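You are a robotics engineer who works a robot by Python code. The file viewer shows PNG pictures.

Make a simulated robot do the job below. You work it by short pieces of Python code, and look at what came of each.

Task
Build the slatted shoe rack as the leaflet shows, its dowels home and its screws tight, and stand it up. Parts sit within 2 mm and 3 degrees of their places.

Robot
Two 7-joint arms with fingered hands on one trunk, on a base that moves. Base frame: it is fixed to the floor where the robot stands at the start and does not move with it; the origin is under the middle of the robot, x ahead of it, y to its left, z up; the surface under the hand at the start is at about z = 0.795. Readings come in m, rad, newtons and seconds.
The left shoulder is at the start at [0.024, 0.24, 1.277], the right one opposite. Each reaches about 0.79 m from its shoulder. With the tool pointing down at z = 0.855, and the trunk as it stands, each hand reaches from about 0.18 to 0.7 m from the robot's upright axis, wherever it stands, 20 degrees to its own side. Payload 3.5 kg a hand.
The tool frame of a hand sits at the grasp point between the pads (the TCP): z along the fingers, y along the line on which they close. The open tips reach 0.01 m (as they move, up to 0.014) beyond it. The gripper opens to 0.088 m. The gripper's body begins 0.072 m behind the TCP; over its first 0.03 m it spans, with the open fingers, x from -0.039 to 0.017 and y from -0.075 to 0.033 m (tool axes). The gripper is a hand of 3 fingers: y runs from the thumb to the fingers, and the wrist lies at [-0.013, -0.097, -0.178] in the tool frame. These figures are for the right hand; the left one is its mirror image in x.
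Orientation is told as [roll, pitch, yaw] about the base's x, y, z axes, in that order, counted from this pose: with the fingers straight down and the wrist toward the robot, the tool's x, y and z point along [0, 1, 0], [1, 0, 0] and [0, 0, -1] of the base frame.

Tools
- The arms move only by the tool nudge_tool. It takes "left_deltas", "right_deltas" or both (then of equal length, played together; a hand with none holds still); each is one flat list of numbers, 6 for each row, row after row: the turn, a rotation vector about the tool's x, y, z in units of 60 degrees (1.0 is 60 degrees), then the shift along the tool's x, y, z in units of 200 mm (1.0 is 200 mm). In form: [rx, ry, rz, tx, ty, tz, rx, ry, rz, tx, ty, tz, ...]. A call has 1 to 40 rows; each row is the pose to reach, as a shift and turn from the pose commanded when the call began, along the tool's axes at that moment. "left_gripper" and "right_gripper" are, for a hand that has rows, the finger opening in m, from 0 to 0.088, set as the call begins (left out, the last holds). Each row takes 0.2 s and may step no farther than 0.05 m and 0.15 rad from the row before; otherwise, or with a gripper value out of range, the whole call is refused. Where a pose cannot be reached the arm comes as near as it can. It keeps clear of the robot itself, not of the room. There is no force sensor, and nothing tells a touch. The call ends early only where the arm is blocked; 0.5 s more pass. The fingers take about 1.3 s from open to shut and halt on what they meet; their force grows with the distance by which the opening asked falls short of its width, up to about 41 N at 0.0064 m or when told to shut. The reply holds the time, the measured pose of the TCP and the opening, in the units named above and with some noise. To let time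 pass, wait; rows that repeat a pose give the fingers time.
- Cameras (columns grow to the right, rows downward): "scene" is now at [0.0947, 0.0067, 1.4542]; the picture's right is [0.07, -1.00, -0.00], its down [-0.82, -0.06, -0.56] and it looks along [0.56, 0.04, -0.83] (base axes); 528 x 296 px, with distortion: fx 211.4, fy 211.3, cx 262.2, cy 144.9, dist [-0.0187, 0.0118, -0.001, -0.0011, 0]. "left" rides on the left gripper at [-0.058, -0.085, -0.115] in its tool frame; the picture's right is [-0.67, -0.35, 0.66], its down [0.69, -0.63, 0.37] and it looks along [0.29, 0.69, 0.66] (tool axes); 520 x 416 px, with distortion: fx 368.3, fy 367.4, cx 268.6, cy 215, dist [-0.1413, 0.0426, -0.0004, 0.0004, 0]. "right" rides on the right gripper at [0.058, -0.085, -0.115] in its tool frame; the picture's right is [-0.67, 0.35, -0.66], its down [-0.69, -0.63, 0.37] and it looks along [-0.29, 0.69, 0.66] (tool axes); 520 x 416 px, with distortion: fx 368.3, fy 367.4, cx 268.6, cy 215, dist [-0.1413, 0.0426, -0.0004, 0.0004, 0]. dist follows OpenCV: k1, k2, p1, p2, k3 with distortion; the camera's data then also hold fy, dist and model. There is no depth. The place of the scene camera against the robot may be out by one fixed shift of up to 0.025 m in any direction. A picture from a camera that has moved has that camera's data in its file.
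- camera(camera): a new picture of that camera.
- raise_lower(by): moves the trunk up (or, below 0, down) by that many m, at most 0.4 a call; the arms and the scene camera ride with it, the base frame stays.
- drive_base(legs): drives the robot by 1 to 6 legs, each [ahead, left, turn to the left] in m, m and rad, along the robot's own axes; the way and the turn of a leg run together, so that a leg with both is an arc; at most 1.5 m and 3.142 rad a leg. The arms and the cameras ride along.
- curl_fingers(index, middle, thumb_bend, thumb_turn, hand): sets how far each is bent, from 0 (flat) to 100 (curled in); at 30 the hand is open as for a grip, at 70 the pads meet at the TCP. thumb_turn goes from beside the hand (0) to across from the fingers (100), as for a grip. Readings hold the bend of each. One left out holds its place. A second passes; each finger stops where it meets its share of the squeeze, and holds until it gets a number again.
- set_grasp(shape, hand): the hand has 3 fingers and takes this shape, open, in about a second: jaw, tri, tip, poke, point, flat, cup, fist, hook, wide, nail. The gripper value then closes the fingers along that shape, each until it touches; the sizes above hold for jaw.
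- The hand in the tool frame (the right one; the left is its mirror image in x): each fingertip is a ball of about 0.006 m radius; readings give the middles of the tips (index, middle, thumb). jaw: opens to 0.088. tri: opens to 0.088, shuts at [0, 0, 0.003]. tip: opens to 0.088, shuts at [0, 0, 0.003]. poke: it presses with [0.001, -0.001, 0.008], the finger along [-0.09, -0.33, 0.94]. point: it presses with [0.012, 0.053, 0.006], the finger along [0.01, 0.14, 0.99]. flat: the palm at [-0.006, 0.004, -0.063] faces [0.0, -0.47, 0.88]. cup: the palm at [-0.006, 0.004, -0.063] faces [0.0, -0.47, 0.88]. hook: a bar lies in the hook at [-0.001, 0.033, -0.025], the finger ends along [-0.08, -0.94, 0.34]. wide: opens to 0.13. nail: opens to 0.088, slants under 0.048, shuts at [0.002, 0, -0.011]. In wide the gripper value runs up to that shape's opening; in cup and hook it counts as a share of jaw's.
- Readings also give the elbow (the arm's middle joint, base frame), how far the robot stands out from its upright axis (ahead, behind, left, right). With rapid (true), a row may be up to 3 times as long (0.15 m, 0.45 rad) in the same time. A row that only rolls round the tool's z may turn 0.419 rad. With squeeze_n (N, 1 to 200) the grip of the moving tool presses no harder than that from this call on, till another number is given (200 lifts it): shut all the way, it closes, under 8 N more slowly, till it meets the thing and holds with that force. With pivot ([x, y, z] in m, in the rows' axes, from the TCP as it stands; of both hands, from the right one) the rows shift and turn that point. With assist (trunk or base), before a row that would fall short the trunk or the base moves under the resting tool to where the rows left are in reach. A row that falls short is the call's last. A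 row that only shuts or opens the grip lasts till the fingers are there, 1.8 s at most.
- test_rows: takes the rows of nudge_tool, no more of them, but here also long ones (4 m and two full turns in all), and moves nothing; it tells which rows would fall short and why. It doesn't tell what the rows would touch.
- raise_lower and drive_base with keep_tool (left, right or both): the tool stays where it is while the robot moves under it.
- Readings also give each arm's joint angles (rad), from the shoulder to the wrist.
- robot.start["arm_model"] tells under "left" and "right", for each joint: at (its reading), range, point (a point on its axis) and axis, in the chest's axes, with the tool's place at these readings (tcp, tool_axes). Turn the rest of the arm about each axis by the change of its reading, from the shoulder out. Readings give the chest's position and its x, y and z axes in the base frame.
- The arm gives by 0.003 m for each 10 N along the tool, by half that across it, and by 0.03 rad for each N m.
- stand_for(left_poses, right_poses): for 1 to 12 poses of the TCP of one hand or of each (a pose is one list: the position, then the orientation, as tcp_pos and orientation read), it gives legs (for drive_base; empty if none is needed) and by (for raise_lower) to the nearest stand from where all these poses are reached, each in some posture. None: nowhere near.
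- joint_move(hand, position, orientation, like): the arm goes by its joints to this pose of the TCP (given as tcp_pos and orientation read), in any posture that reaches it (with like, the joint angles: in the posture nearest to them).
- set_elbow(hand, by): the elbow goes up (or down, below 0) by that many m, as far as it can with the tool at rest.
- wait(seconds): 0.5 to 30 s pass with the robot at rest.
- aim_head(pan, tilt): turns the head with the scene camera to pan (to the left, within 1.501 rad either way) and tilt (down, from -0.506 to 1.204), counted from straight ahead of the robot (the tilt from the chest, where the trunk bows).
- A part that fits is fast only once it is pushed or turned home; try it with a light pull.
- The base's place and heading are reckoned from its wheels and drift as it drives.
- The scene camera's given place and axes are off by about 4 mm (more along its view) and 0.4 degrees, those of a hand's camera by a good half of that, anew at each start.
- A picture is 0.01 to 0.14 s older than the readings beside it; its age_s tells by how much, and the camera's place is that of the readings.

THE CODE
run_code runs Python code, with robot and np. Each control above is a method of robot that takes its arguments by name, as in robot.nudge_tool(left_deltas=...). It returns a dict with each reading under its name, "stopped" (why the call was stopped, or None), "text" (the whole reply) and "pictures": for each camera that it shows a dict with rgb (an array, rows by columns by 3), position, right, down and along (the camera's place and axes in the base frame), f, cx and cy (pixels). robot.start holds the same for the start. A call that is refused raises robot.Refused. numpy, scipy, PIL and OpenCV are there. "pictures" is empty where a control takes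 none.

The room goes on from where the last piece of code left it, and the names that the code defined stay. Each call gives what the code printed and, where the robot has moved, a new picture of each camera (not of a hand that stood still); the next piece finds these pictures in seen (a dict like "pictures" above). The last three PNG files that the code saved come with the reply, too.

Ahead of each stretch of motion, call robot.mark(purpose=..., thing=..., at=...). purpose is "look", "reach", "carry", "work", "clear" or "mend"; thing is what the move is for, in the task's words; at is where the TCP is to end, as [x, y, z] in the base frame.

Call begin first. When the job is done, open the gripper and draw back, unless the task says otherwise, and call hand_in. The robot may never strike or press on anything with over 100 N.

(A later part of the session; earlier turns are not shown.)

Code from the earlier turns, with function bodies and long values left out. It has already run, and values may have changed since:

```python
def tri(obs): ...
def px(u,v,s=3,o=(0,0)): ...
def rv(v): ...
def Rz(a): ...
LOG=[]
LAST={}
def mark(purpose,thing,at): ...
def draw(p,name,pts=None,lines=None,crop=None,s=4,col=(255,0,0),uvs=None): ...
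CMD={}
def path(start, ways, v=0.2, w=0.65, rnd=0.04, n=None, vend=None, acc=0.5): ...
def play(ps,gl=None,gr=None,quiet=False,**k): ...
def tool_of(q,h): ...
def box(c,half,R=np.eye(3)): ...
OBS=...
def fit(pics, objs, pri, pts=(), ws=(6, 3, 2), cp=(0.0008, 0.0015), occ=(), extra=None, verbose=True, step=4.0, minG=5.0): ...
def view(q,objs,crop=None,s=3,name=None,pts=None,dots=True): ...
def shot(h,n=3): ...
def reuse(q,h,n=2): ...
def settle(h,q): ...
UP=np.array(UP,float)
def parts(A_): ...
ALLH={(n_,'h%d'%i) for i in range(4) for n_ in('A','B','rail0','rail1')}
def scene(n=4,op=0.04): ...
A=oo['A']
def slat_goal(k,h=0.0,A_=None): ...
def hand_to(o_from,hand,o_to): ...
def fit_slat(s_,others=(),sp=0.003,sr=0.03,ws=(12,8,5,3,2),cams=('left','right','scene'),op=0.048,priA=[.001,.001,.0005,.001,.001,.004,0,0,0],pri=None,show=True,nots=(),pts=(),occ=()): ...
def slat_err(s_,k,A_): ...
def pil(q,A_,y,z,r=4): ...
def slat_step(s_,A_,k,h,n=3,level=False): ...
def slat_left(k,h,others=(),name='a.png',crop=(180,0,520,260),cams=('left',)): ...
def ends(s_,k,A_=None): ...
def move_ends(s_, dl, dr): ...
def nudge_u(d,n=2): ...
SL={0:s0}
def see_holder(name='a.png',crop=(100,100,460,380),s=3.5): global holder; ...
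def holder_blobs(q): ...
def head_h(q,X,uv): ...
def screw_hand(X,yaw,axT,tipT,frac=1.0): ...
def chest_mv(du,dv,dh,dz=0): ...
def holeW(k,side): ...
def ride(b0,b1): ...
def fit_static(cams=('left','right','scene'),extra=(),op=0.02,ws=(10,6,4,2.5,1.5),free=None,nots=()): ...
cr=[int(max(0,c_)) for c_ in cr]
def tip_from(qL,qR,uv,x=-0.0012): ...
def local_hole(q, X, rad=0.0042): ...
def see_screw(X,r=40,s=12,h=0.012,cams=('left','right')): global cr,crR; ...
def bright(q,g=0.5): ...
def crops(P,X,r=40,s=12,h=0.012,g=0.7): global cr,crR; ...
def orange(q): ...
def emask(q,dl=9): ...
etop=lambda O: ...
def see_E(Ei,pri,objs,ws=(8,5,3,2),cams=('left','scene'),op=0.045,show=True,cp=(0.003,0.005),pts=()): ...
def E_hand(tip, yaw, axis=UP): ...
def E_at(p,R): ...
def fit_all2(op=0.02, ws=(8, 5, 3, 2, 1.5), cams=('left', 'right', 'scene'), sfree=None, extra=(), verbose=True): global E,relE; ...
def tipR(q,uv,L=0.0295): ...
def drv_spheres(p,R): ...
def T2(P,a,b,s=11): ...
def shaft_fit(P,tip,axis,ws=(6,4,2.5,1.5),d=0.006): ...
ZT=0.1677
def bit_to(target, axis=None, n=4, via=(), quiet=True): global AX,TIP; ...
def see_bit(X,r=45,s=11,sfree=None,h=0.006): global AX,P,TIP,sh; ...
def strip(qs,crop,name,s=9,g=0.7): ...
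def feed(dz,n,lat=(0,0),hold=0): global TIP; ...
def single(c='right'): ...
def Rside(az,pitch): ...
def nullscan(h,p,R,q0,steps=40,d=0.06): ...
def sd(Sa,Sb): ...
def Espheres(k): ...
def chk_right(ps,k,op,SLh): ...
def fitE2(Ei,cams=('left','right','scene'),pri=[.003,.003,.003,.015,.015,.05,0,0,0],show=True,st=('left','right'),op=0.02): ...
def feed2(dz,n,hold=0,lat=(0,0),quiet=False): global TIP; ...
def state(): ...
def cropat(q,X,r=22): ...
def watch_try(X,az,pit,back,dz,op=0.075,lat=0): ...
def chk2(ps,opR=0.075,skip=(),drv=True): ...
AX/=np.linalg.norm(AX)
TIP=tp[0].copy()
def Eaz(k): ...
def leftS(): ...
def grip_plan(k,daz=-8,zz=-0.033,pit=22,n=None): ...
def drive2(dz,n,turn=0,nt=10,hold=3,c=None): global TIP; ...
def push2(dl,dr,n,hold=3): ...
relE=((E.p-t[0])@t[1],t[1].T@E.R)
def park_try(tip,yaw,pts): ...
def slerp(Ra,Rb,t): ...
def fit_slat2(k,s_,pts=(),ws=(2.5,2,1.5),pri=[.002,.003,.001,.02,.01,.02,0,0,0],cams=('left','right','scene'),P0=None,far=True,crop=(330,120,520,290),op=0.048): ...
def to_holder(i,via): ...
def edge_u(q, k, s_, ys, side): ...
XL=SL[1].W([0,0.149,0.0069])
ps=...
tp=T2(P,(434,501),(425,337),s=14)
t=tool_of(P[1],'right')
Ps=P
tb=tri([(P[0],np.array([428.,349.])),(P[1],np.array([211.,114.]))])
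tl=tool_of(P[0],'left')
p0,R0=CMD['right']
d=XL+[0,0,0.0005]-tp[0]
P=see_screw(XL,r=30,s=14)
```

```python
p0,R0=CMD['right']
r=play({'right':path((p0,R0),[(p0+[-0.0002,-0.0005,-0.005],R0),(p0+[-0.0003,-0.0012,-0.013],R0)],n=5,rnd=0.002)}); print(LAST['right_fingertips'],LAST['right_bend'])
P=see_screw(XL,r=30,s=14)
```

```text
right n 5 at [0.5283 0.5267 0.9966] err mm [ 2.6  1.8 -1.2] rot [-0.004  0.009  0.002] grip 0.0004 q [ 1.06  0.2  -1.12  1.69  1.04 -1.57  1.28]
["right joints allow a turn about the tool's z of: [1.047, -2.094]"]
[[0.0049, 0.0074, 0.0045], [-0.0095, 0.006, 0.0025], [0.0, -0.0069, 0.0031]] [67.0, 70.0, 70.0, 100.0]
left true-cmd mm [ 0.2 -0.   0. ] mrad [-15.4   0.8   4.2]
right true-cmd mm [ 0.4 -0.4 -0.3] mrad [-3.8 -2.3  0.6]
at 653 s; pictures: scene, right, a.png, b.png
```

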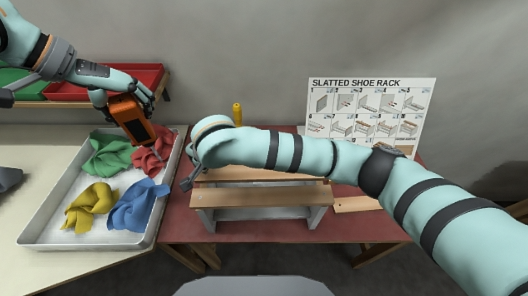

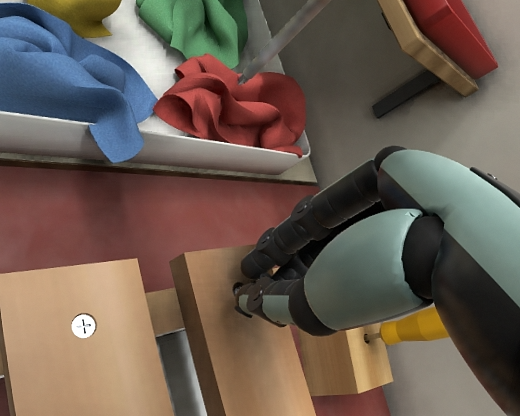

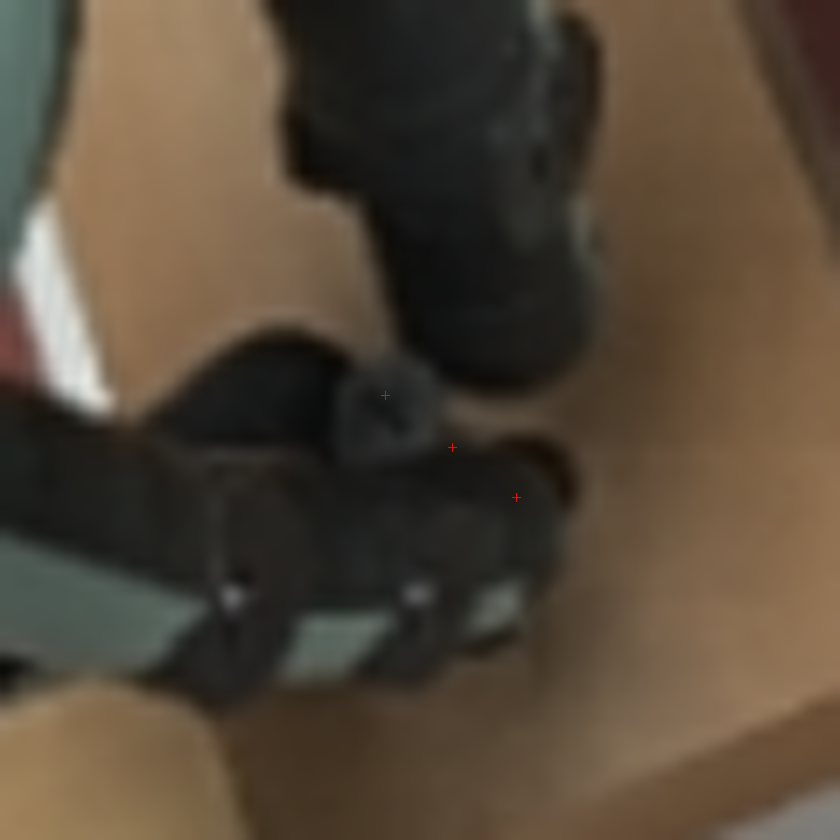

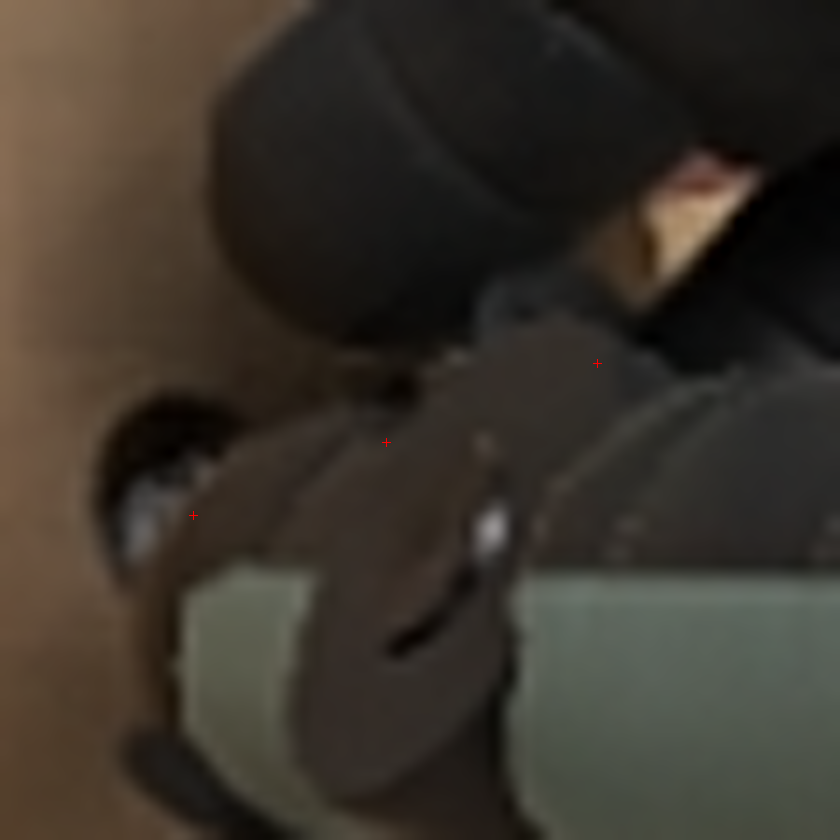

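```python
p0,R0=CMD['right']; mark('clear','screw',p0+[0,0,0.035])
r=play({'right':[(p0,R0)]*3+path((p0,R0),[(p0+[0,0,0.035],R0)],n=3)},gr=0.024)
P=see_screw(XL,r=30,s=14)
tl=tool_of(P[0],'left'); bt=np.array([0.0055,-0.0064,0.1728]); ct=np.array([-0.0035,-0.004,0.005]); zt=(ct-bt)/np.linalg.norm(ct-bt)
Rn=rv(np.cross(relE[1][:,2],zt))@relE[1]; relE=(ct,Rn); Ei=E_at(*tl)
o,P2=fitE2(Ei,pri=[.003,.003,.003,.03,.03,.08,0,0,0],show=False); view(P2[0],o,s=2,name='c.png')
```

```text
right n 6 at [0.5298 0.5265 1.0326] err mm [3.7 1.9 0. ] rot [-0.004  0.009  0.002] grip 0.0257 q [ 1.12  0.21 -1.08  1.73  1.14 -1.66  1.32]
["right joints allow a turn about the tool's z of: [1.047, -2.094]"]
left true-cmd mm [-3.7 -5.4 -8.3] mrad [ -7.1 -15.3   5.4]
right true-cmd mm [ 1.  -0.3  0.3] mrad [-2.7  6.2 -0.8]
E p [0.52   0.612  1.1538] z-axis [-0.1223 -0.0663  0.9903] x-axis [ 0.5424 -0.8401  0.0108] dim [ 41.1  41.1 107.6] tip [0.5405 0.6231 0.9877] az 122.8
left true [0.5297 0.6131 1.1616] true-meas [-4.5 -8.  -9. ] true-cmd [-0.   0.2  0.1] E in hand [-9.9 -2.6  7.2]
right true [0.5271 0.5242 1.0329] true-meas [-2.7 -2.2  0.3] true-cmd [0. 0. 0.] E in hand [  70.3   52.6 -121.1]
at 655 s; pictures: scene, right, a.png, b.png, c.png
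```

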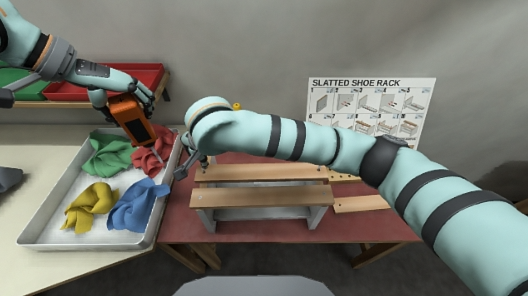

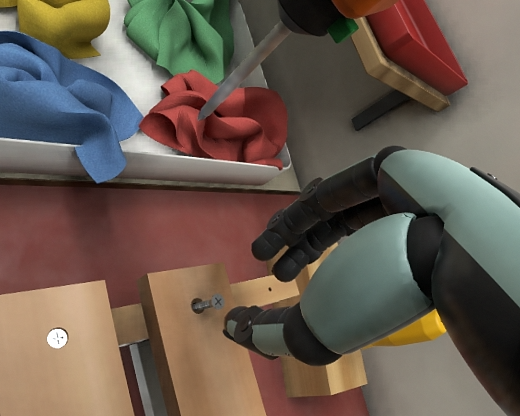

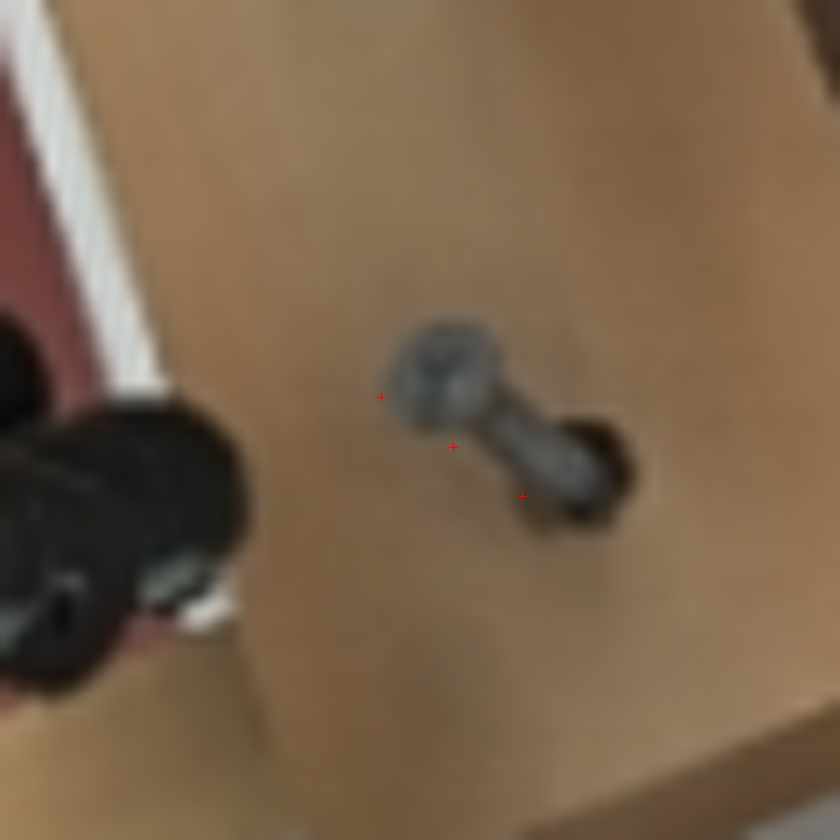

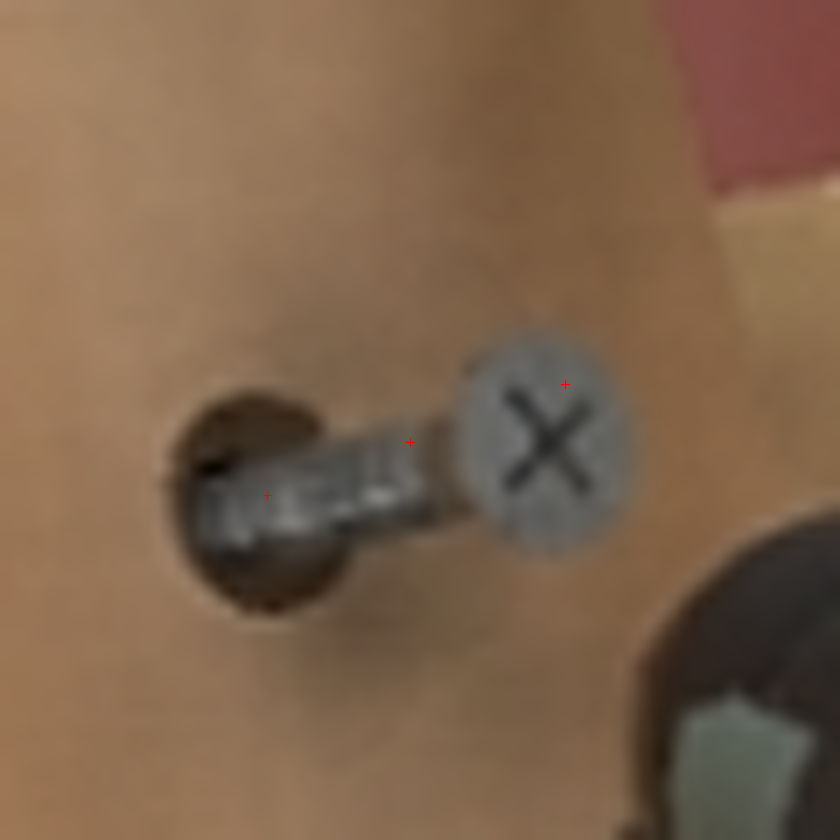

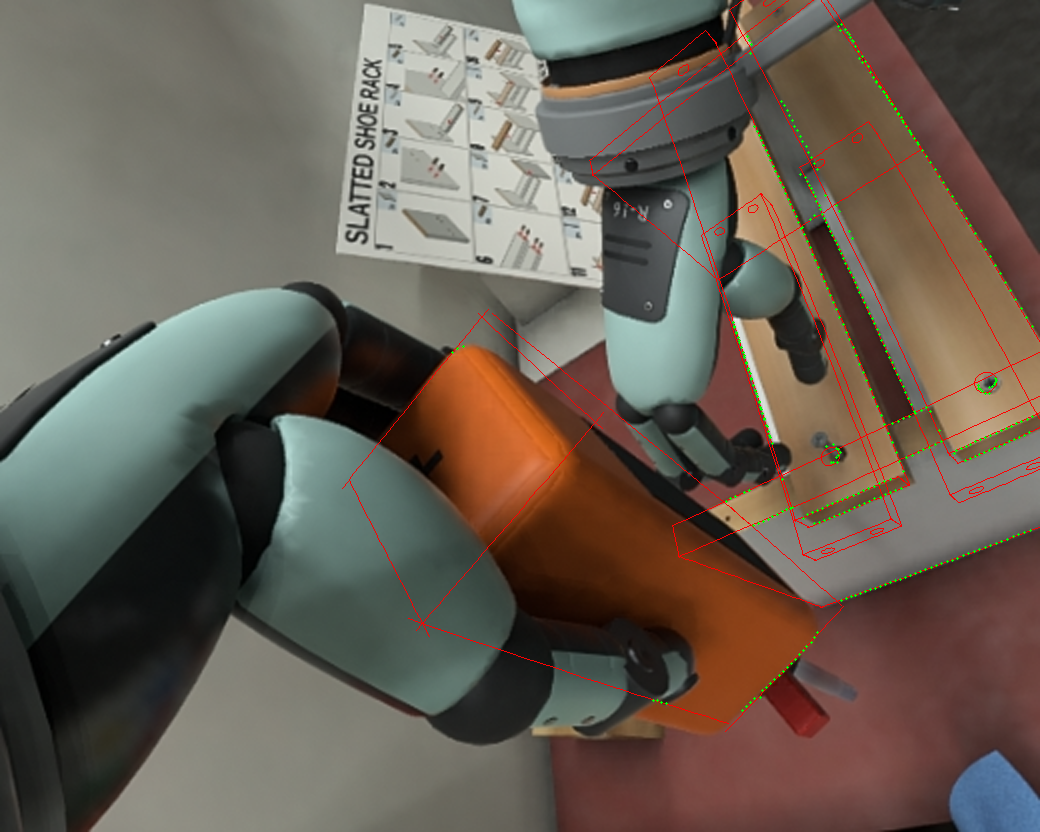

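```python
tl=tool_of(Ps[0],'left'); CMD['left']=(tl[0],CMD['left'][1]); print(CMD['left'][0])
qL=reuse(Ps[0],'left',4); qL['cp']=(1e-6,1e-6); qL['not']=ALLH; qR=dict(P[1]); qR['cp']=(1e-6,1e-6)
hd=tri([(qL,px(445,378,s=14,o=cr[:2])),(qR,px(548,440,s=14,o=crR[:2]))]); print('head',hd,hd[0]-XL); HL=hd[0]
draw(bright(qL,0.8),'a.png',crop=(380,310,450,380),s=12); draw(bright(qR,0.8),'b.png',crop=(180,0,400,140),s=5)
Ei=E_at(*tl); Ei.R=Rz(np.radians(110-Eaz(Ei)))@Ei.R; view(qL,{'E':Ei},s=2,name='c.png'); print(Ei,Eaz(Ei))
```

```text
[0.5331 0.618  1.1701]
head (array([0.5288, 0.5238, 0.9972]), [0.0, 0.0]) [ 0.0003 -0.0016  0.0178]
E p [0.5286 0.6205 1.1649] z-axis [-0.101  -0.0371  0.9942] x-axis [ 0.342  -0.9397 -0.0004] dim [ 41.1  41.1 107.6] 110.0
at 655 s; pictures: a.png, b.png, c.png
```

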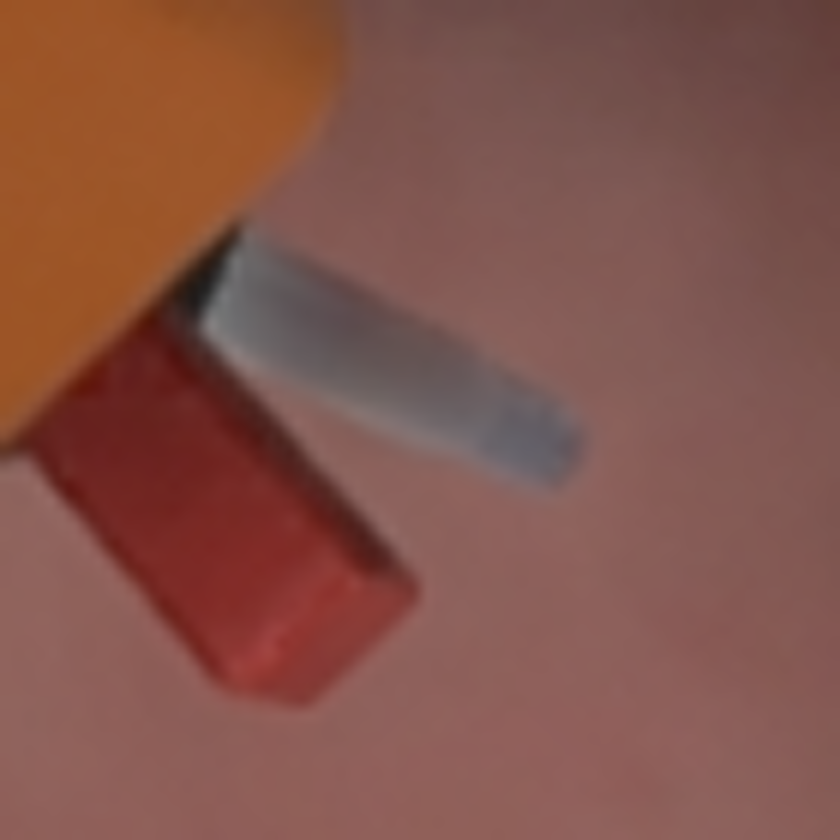

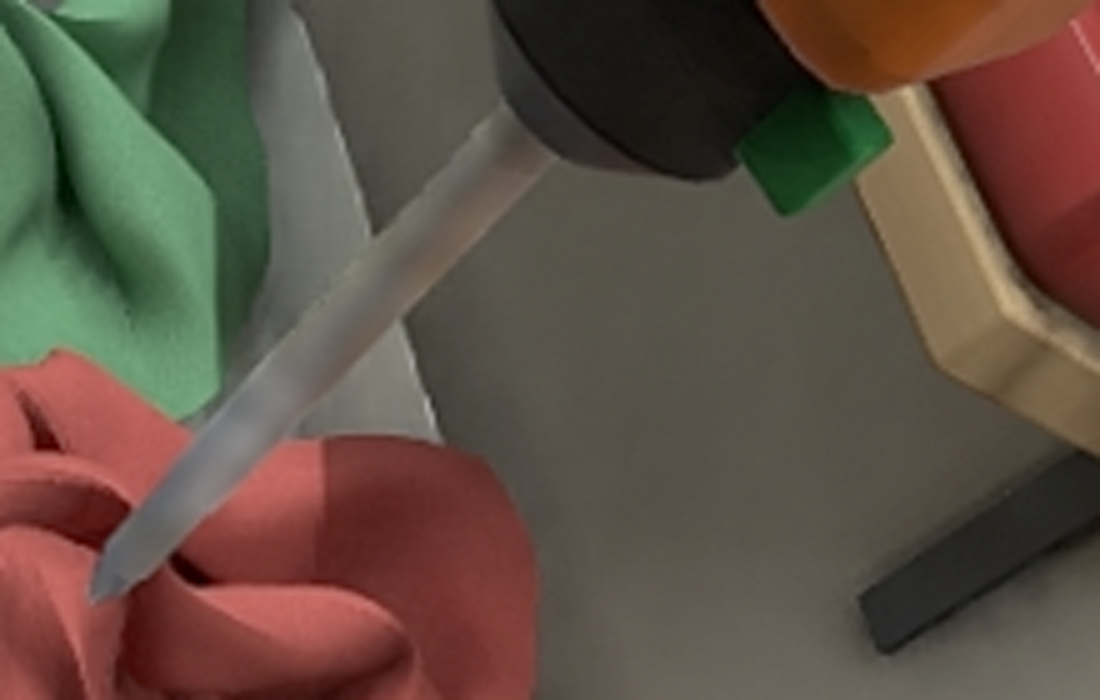

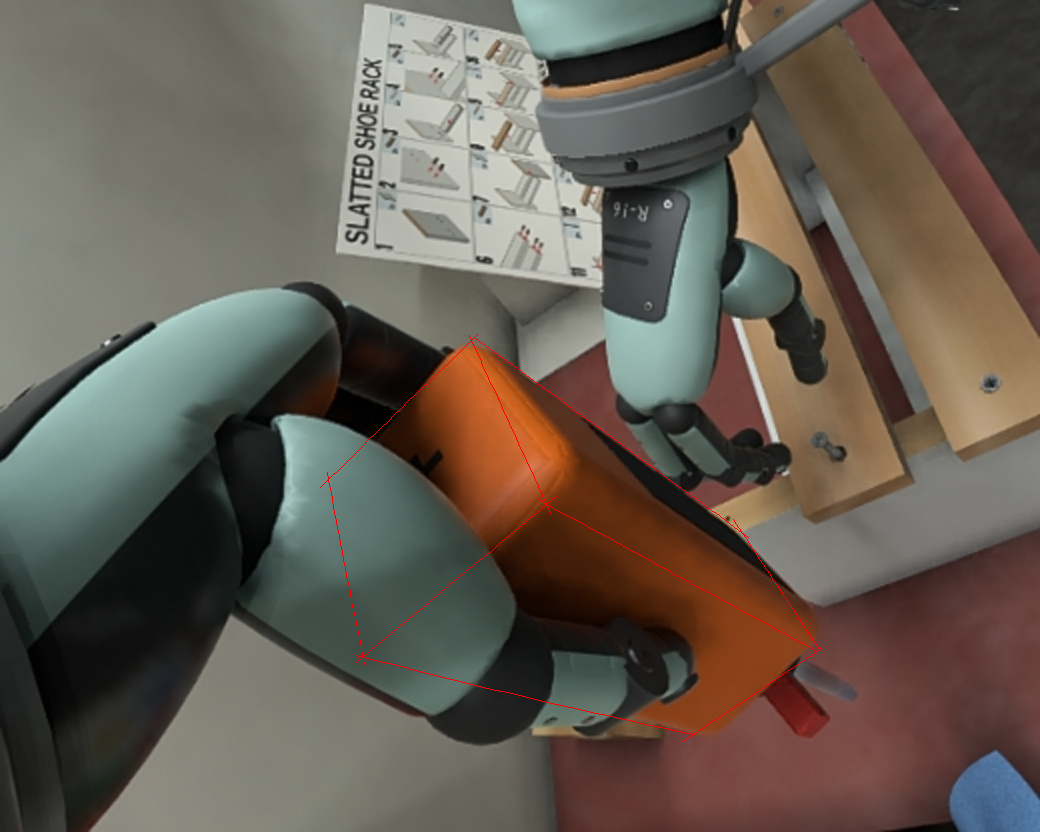

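```python
qS=scene(4,0.03); qS['not']=ALLH
Ei.R=Rz(np.radians(8))@Ei.R
tipf=lambda O:O['E'].W([0,0,-ZT])
o,P2=fit([emask(qL),emask(qR),emask(qS)],[Ei]+list(parts(A).values())+list(SL.values()),{'E':[.003,.003,.003,.03,.03,.08,0,0,0]},ws=(8,5,3,2,1.5),minG=3,step=3,verbose=False,pts=[(0,tipf,px(572,462,s=12,o=(380,310))),(1,tipf,px(95,598,s=5,o=(180,0)))])
E=o['E']; print(E,Eaz(E),tipf(o)); view(P2[0],{'E':E},s=2,name='a.png')
relE=((E.p-CMD['left'][0])@CMD['left'][1],CMD['left'][1].T@E.R); print(relE)
hovL=E_hand(HL+[0,0,0.012],-70); wR=watch_try(HL,104,22,0.09,0.062)[:2]; print(watch_try(HL,104,22,0.09,0.062)[2:],Eaz(E_at(*hovL)))
pR,RR=CMD['right']
psT={'right':path(CMD['right'],[(pR+[0,-0.045,0.012],slerp(RR,wR[1],0.35)),wR],v=0.2,rnd=0.03)}
N=len(psT['right']); pl=path(CMD['left'],[(hovL[0]+[0,0.05,0.006],slerp(CMD['left'][1],hovL[1],0.6)),hovL],n=8,rnd=0.02)
psT['left']=[CMD['left']]*(N-6)+pl; psT['right']+=[wR]*2
OBS['scr']=box(XL+[0,0,0.009],[0.005,0.005,0.009]); chk2(psT)
```

```text
E p [0.5286 0.6184 1.1624] z-axis [-0.0844 -0.0706  0.9939] x-axis [ 0.4991 -0.8663 -0.0192] dim [ 41.1  41.1 107.6] 119.94776937046058 [0.5427 0.6303 0.9957]
(array([-0.0045, -0.002 ,  0.0075]), array([[ 0.1373,  0.9895, -0.0461],
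       [ 0.9904, -0.1366,  0.0189],
       [ 0.0124, -0.0482, -0.9988]]))
([[165.0, 329.0], [152.0, 314.0], [178.0, 344.0]], [False, False, False], np.float64(36.0), np.float64(0.239)) 117.87588598519206
[(55, 26, 39, 'scr', 82, 's1'), (63, 35, 39, 'scr', 82, 's1'), (76, 49, 40, 'scr', 82, 's1'), (91, 65, 45, 'scr', 82, 's1'), (105, 79, 50, 'scr', 82, 's1'), (118, 90, 52, 's0', 82, 's1'), (131, 101, 52, 's1', 82, 's1'), (141, 109, 52, 's1', 79, 's1'), (148, 112, 51, 's1', 71, 's1'), (153, 111, 52, 's1', 59, 's1'), (154, 105, 52, 's1', 46, 's1'), (146, 95, 52, 's1', 28, 'scr'), (139, 86, 51, 's0', 18, 'scr'), (134, 80, 51, 's0', 15, 'scr'), (132, 78, 51, 's0', 15, 'scr')]
right 0.0001 [ 0.46  0.48 -0.65  1.87  1.27 -0.73  1.11] [0.07 0.05 0.05 0.05 0.04 0.1  0.04]
left 0.0002 [ 1.03  1.06 -0.58  2.04  2.15 -1.58  0.39] [0.06 0.05 0.04 0.01 0.02 0.01 0.05]
every row is in reach
at 655 s; pictures: scene, a.png
```

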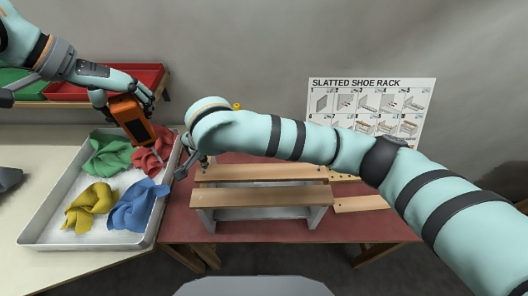

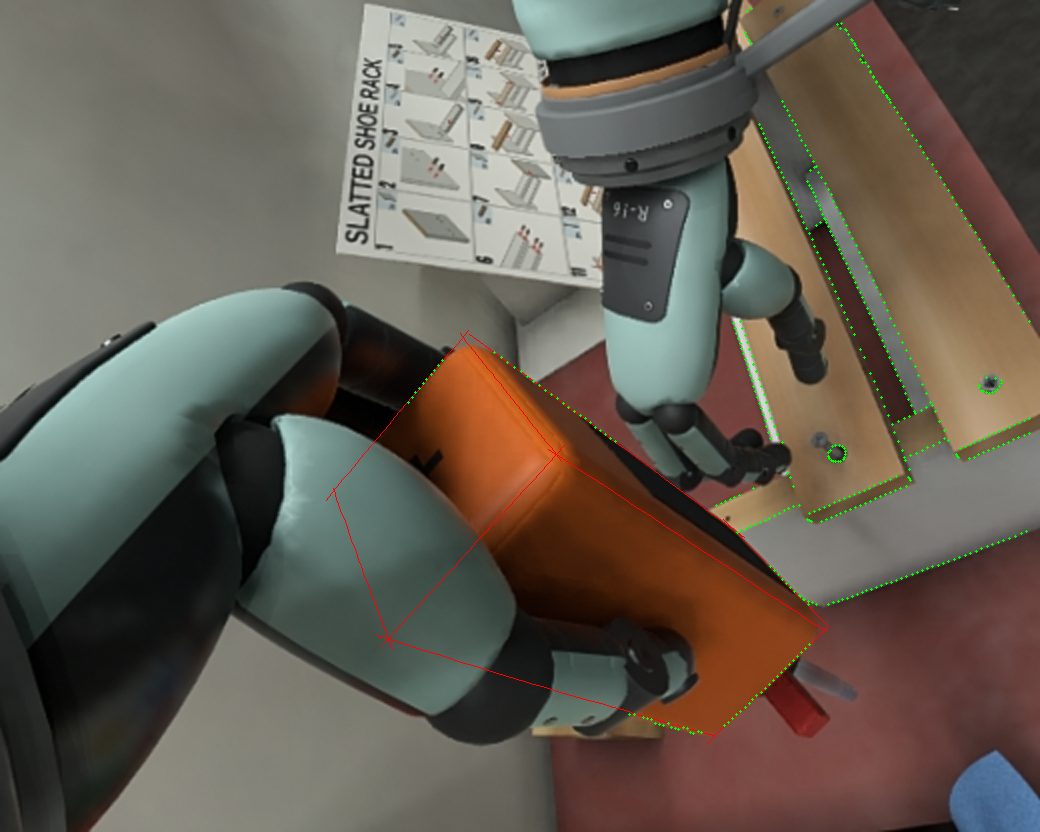

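```python
mark('carry','screwdriver to the middle left screw',hovL[0])
r=play(psT,gr=0.075,quiet=True); state()
def bit_look(X,HL,k,r=36,s=12):
    global TIP,AX,P,o,E,relE
    Ei=E_at(*CMD['left']); qs=[]
    for c in('left','right','scene'):
        q=scene(4,0.06) if c=='scene' else shot(c,3)
        if c!='scene': q['cp']=(0.003,0.005)
        q['not']=ALLH; qs.append(emask(q))
    o,P=fit(qs,[Ei]+list(parts(A).values())+list(SL.values()),{'E':[.003,.003,.003,.02,.02,.03,0,0,0]},ws=(6,4,2.5,1.5),minG=3,step=3,verbose=False)
    E=o['E']
    for q in P[:2]: settle(q['cam'],q)
    relE=((E.p-CMD['left'][0])@CMD['left'][1],CMD['left'][1].T@E.R); TIP=E.W([0,0,-ZT]); AX=E.R[:,2].copy(); print('E',E.p,'tip',TIP,'axis',(AX*1e3).round(1),'az %.1f'%Eaz(E),'in hand',(relE[0]*1e3).round(1))
    crops(P,X,r=r,s=s,h=0.018)
    for q,n_,c_ in((P[0],'a.png',cr),(P[1],'b.png',crR)): draw(bright(q,0.7),n_,crop=c_,s=s,pts=[X,TIP,HL])
X=holeW(1,'L')+[0.0004,0,0]; bit_look(X,HL,1)
```

```text
["left joints allow a turn about the tool's z of: [1.047, -2.793]", "right joints allow a turn about the tool's z of: [2.269, -0.175]"]
left [0.5338 0.525  1.1849] err [-0.1  1.3  0.7] rot [-11.9  -5.5   1. ] [[-4.8, 22.3, 4.6], [9.0, 19.9, 2.9], [-5.1, -27.8, 2.6]] [55.0, 57.0, 55.0, 97.0]
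right [0.5505 0.438  1.0404] err [-0.1  1.5 -0.6] rot [-0.3  6.1  0.3] [[5.9, 43.4, 3.3], [-9.6, 42.6, 3.5], [0.1, -43.8, 2.0]] [36.0, 36.0, 37.0, 98.0]
t 658.4 None
left true-cmd mm [-0.5  0.2 -0.4] mrad [-16.3  -5.   -0.3]
right true-cmd mm [-1.8  0.2 -0.2] mrad [-3.1  7.6 -1.9]
E [0.5281 0.5247 1.1759] tip [0.5327 0.5251 1.0083] axis [-27.1  -2.4 999.6] az 117.1 in hand [-4.4 -2.6  8. ]
at 658 s; pictures: scene, right, left, a.png, b.png
```

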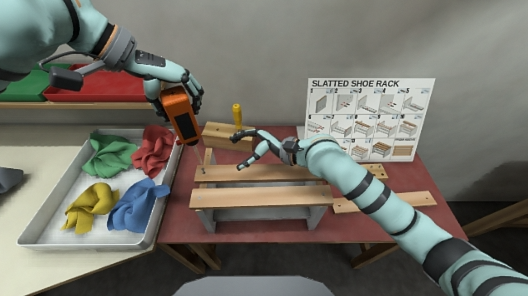

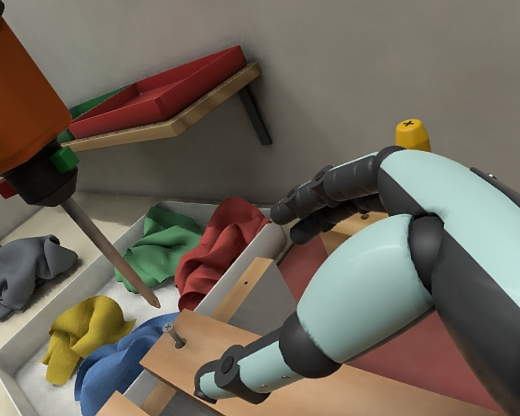

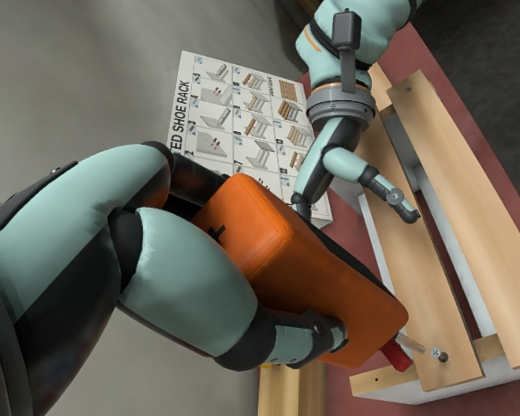

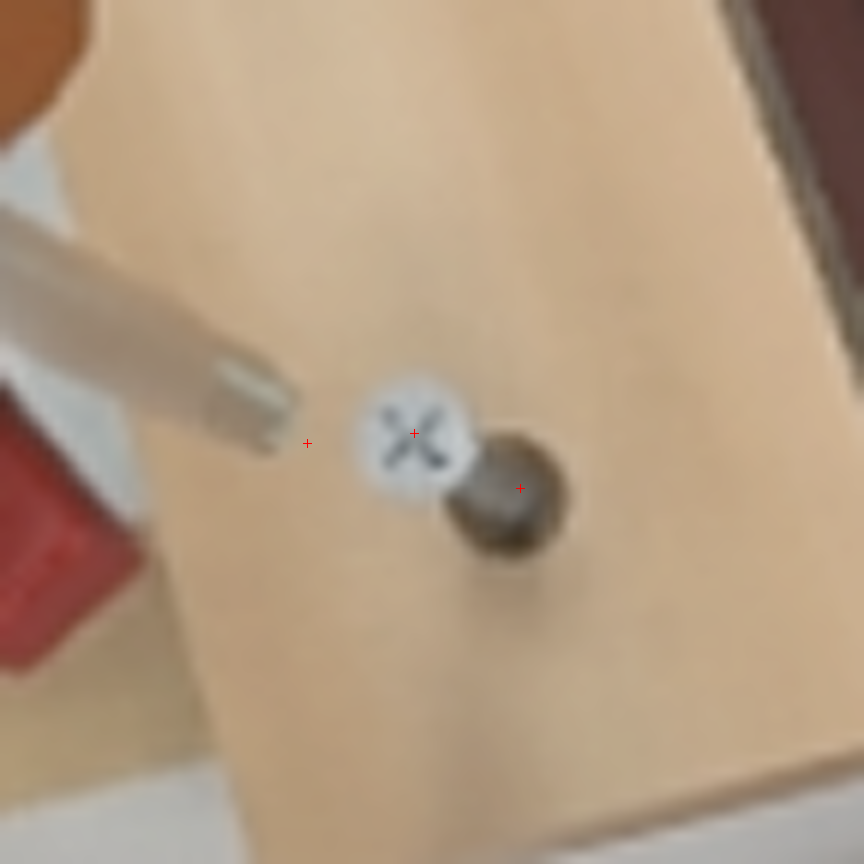

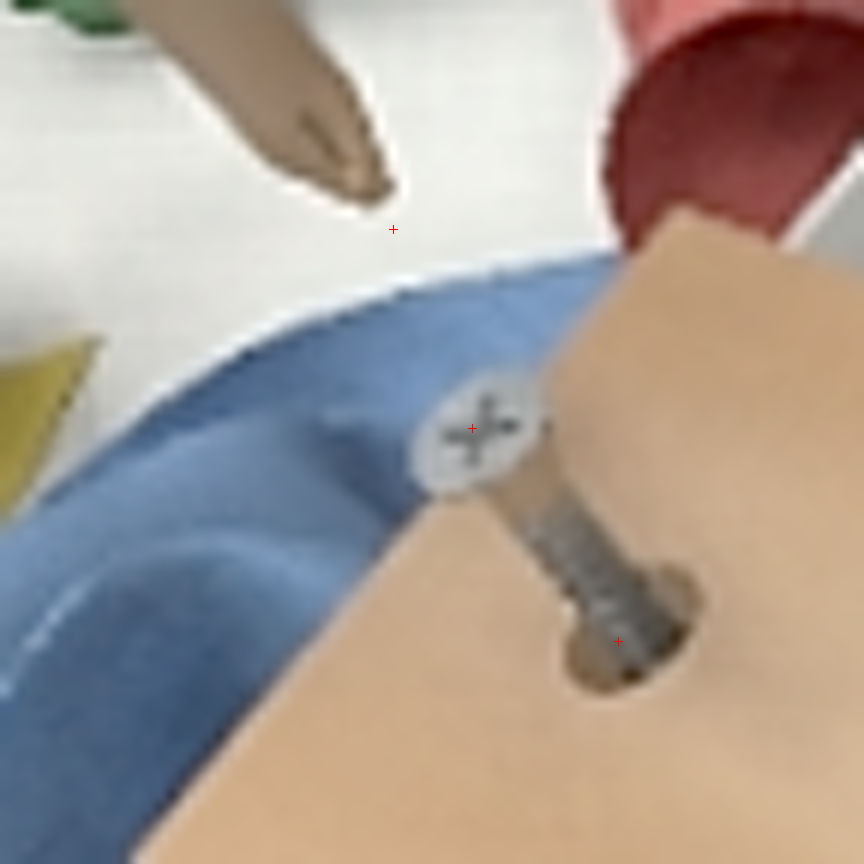

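```python
hd=T2(P,(413,438),(480,432),s=12); tp=T2(P,(288,428),(380,197),s=12); print(hd,tp)
HL=hd[0]; TIP=tp[0].copy(); AX=E.p-TIP; AX/=np.linalg.norm(AX); print(AX)
mark('reach','middle left screw',CMD['left'][0]+HL-TIP)
r=bit_to(HL+[0,0,0.002],axis=UP,n=5,via=[HL+[0.0005,0,0.008]])
bit_look(X,HL,1)
```

```text
(array([0.529 , 0.5239, 0.9966]), [0.0001, 0.0001]) (array([0.533 , 0.5244, 1.0107]), [0.0001, 0.0001])
[-0.0293  0.0017  0.9996]
["left joints allow a turn about the tool's z of: [1.047, -2.793]"]
left true-cmd mm [-0.4 -0.7 -0.2] mrad [-10.7  -9.6  -0.4]
right true-cmd mm [ 0.   0.2 -0.1] mrad [-3.4  7.9 -1.7]
E [0.5288 0.5232 1.1638] tip [0.5306 0.526  0.9961] axis [-10.6 -16.8 999.8] az 117.5 in hand [-4.1 -2.6  8. ]
at 660 s; pictures: scene, left, a.png, b.png
```

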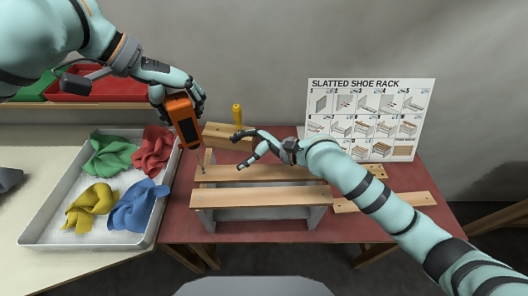

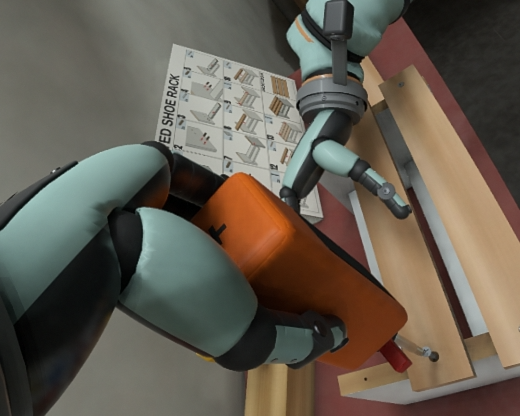

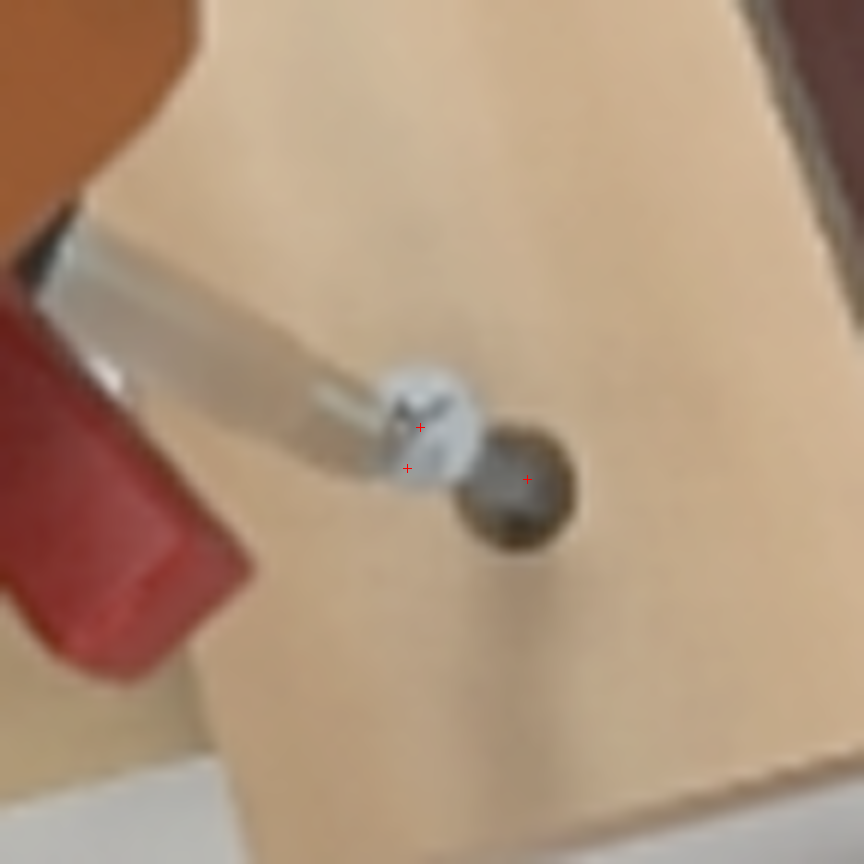

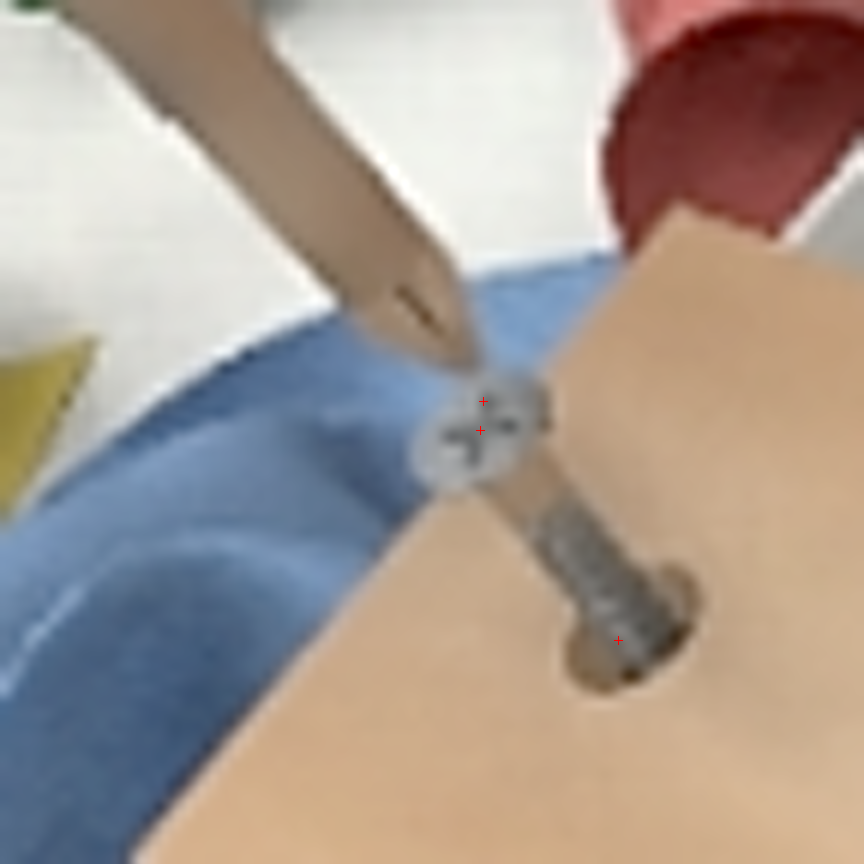

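```python
hd=T2(P,(421,428),(480,431),s=12); tp=T2(P,(400,445),(470,372),s=12); print(hd,tp)
HL=hd[0]; TIP=tp[0].copy(); AX=UP.copy()
r=bit_to(HL+[0,0,-0.002],n=4,via=[HL+[0,0,0.0018]])
bit_look(X,HL,1)
```

```text
(array([0.529 , 0.5239, 0.9966]), [0.0, 0.0]) (array([0.5305, 0.525 , 0.9987]), [0.0004, 0.0004])
["left joints allow a turn about the tool's z of: [1.047, -2.793]"]
left true-cmd mm [0.2 1.2 0.8] mrad [-11.4 -10.8   0.8]
right true-cmd mm [-0.9 -0.4  0.6] mrad [-5.4  7.  -1.6]
E [0.5269 0.5237 1.1613] tip [0.5309 0.5255 0.9936] axis [-24.2 -10.3 999.7] az 117.5 in hand [-4.7 -3.2  7.3]
at 661 s; pictures: scene, left, a.png, b.png
```

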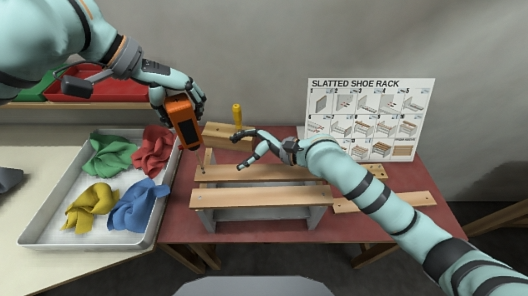

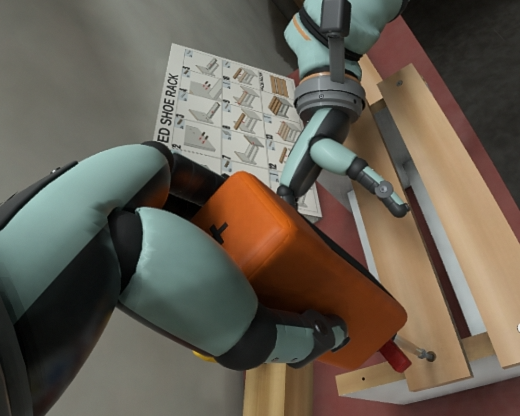

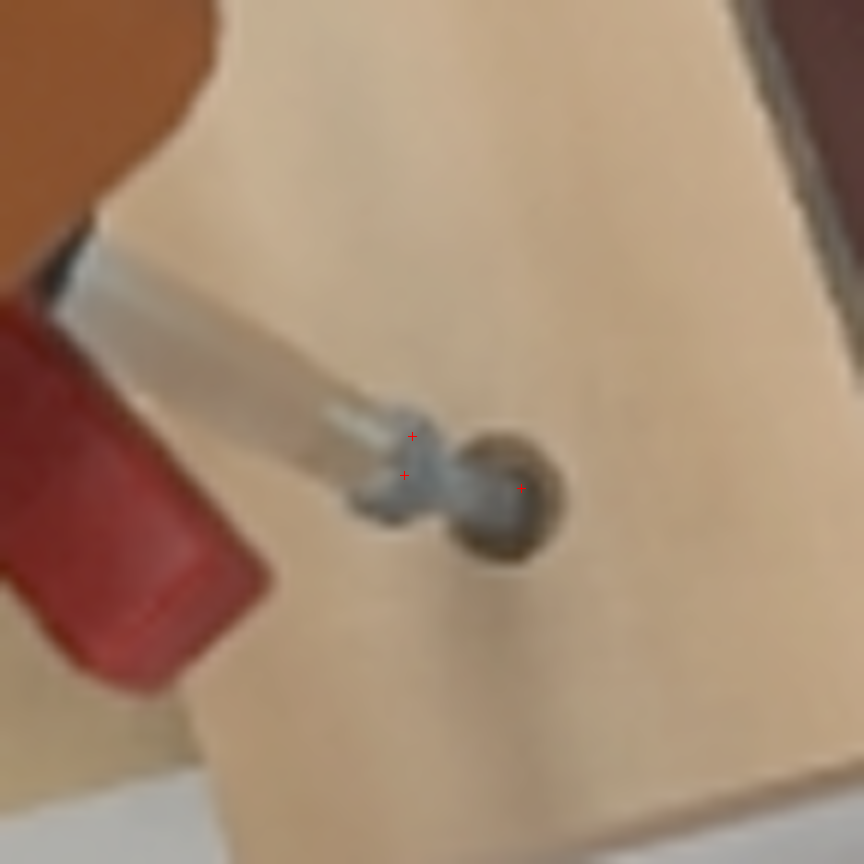

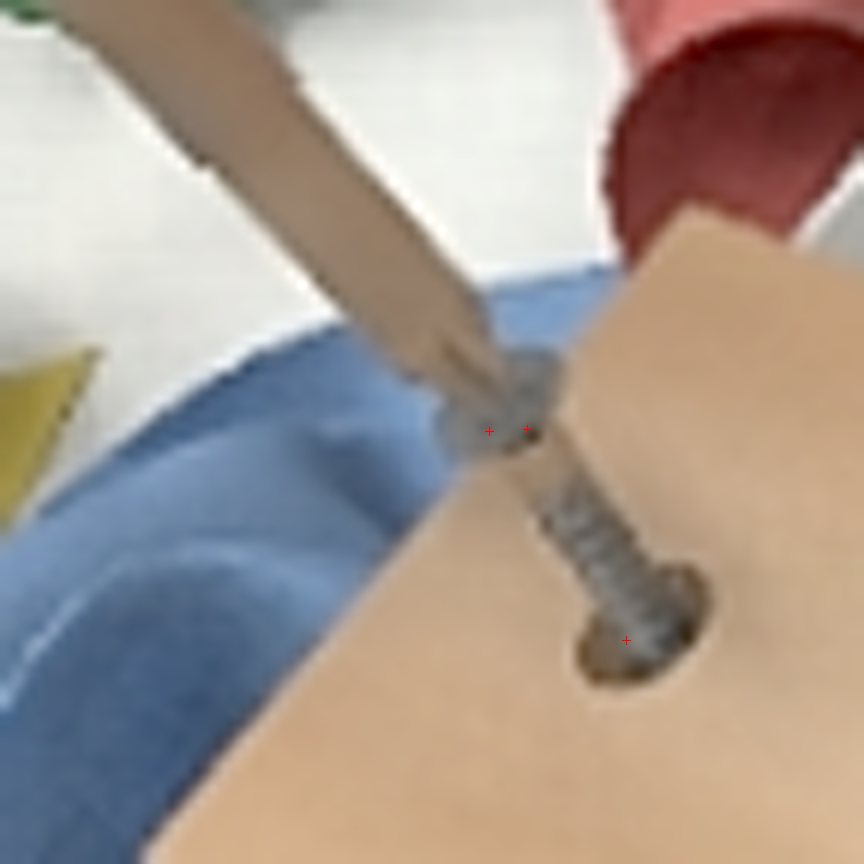

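```python
hd=T2(P,(390,468),(500,402),s=12); print(hd)
mark('work','drive middle left screw',CMD['left'][0]-[0,0,0.022])
TIP=hd[0]-[0,0,0.0012]; AX=E.p-TIP; AX/=np.linalg.norm(AX); print(AX)
r=bit_to(np.r_[X[:2]+[0.0004,0],TIP[2]-0.0075],axis=UP,n=9,via=[TIP+[-0.0004,0,-0.0025],np.r_[X[:2]+[0.0008,0],TIP[2]-0.0045]])
bit_look(X,HL,1); state()
```

```text
(array([0.5309, 0.5254, 0.9963]), [0.0001, 0.0001])
[-0.0241 -0.0099  0.9997]
["left joints allow a turn about the tool's z of: [1.047, -2.793]"]
left true-cmd mm [-0.4 -1.7  4.4] mrad [-11.8  -4.8   2.6]
right true-cmd mm [-0.1  0.1 -0.2] mrad [-5.7  5.8 -0.7]
E [0.5273 0.5238 1.1513] tip [0.5313 0.528  0.9837] axis [-24.1 -24.8 999.4] az 118.0 in hand [-4.  -3.6 14.2]
left [0.5345 0.5256 1.1664] err [1.  3.2 1.4] rot [-9.6 -4.7  0.4] [[-4.8, 22.6, 3.8], [9.6, 20.2, 3.7], [-6.7, -27.2, 2.6]] [55.0, 58.0, 55.0, 96.0]
right [0.5489 0.4368 1.0408] err [ 1.1  0.3 -0.2] rot [-0.3  6.1  0.3] [[5.9, 43.4, 3.3], [-9.6, 42.6, 3.5], [0.1, -43.8, 2.0]] [36.0, 36.0, 37.0, 98.0]
t 663.3 None
at 666 s; pictures: scene, left, a.png, b.png
```

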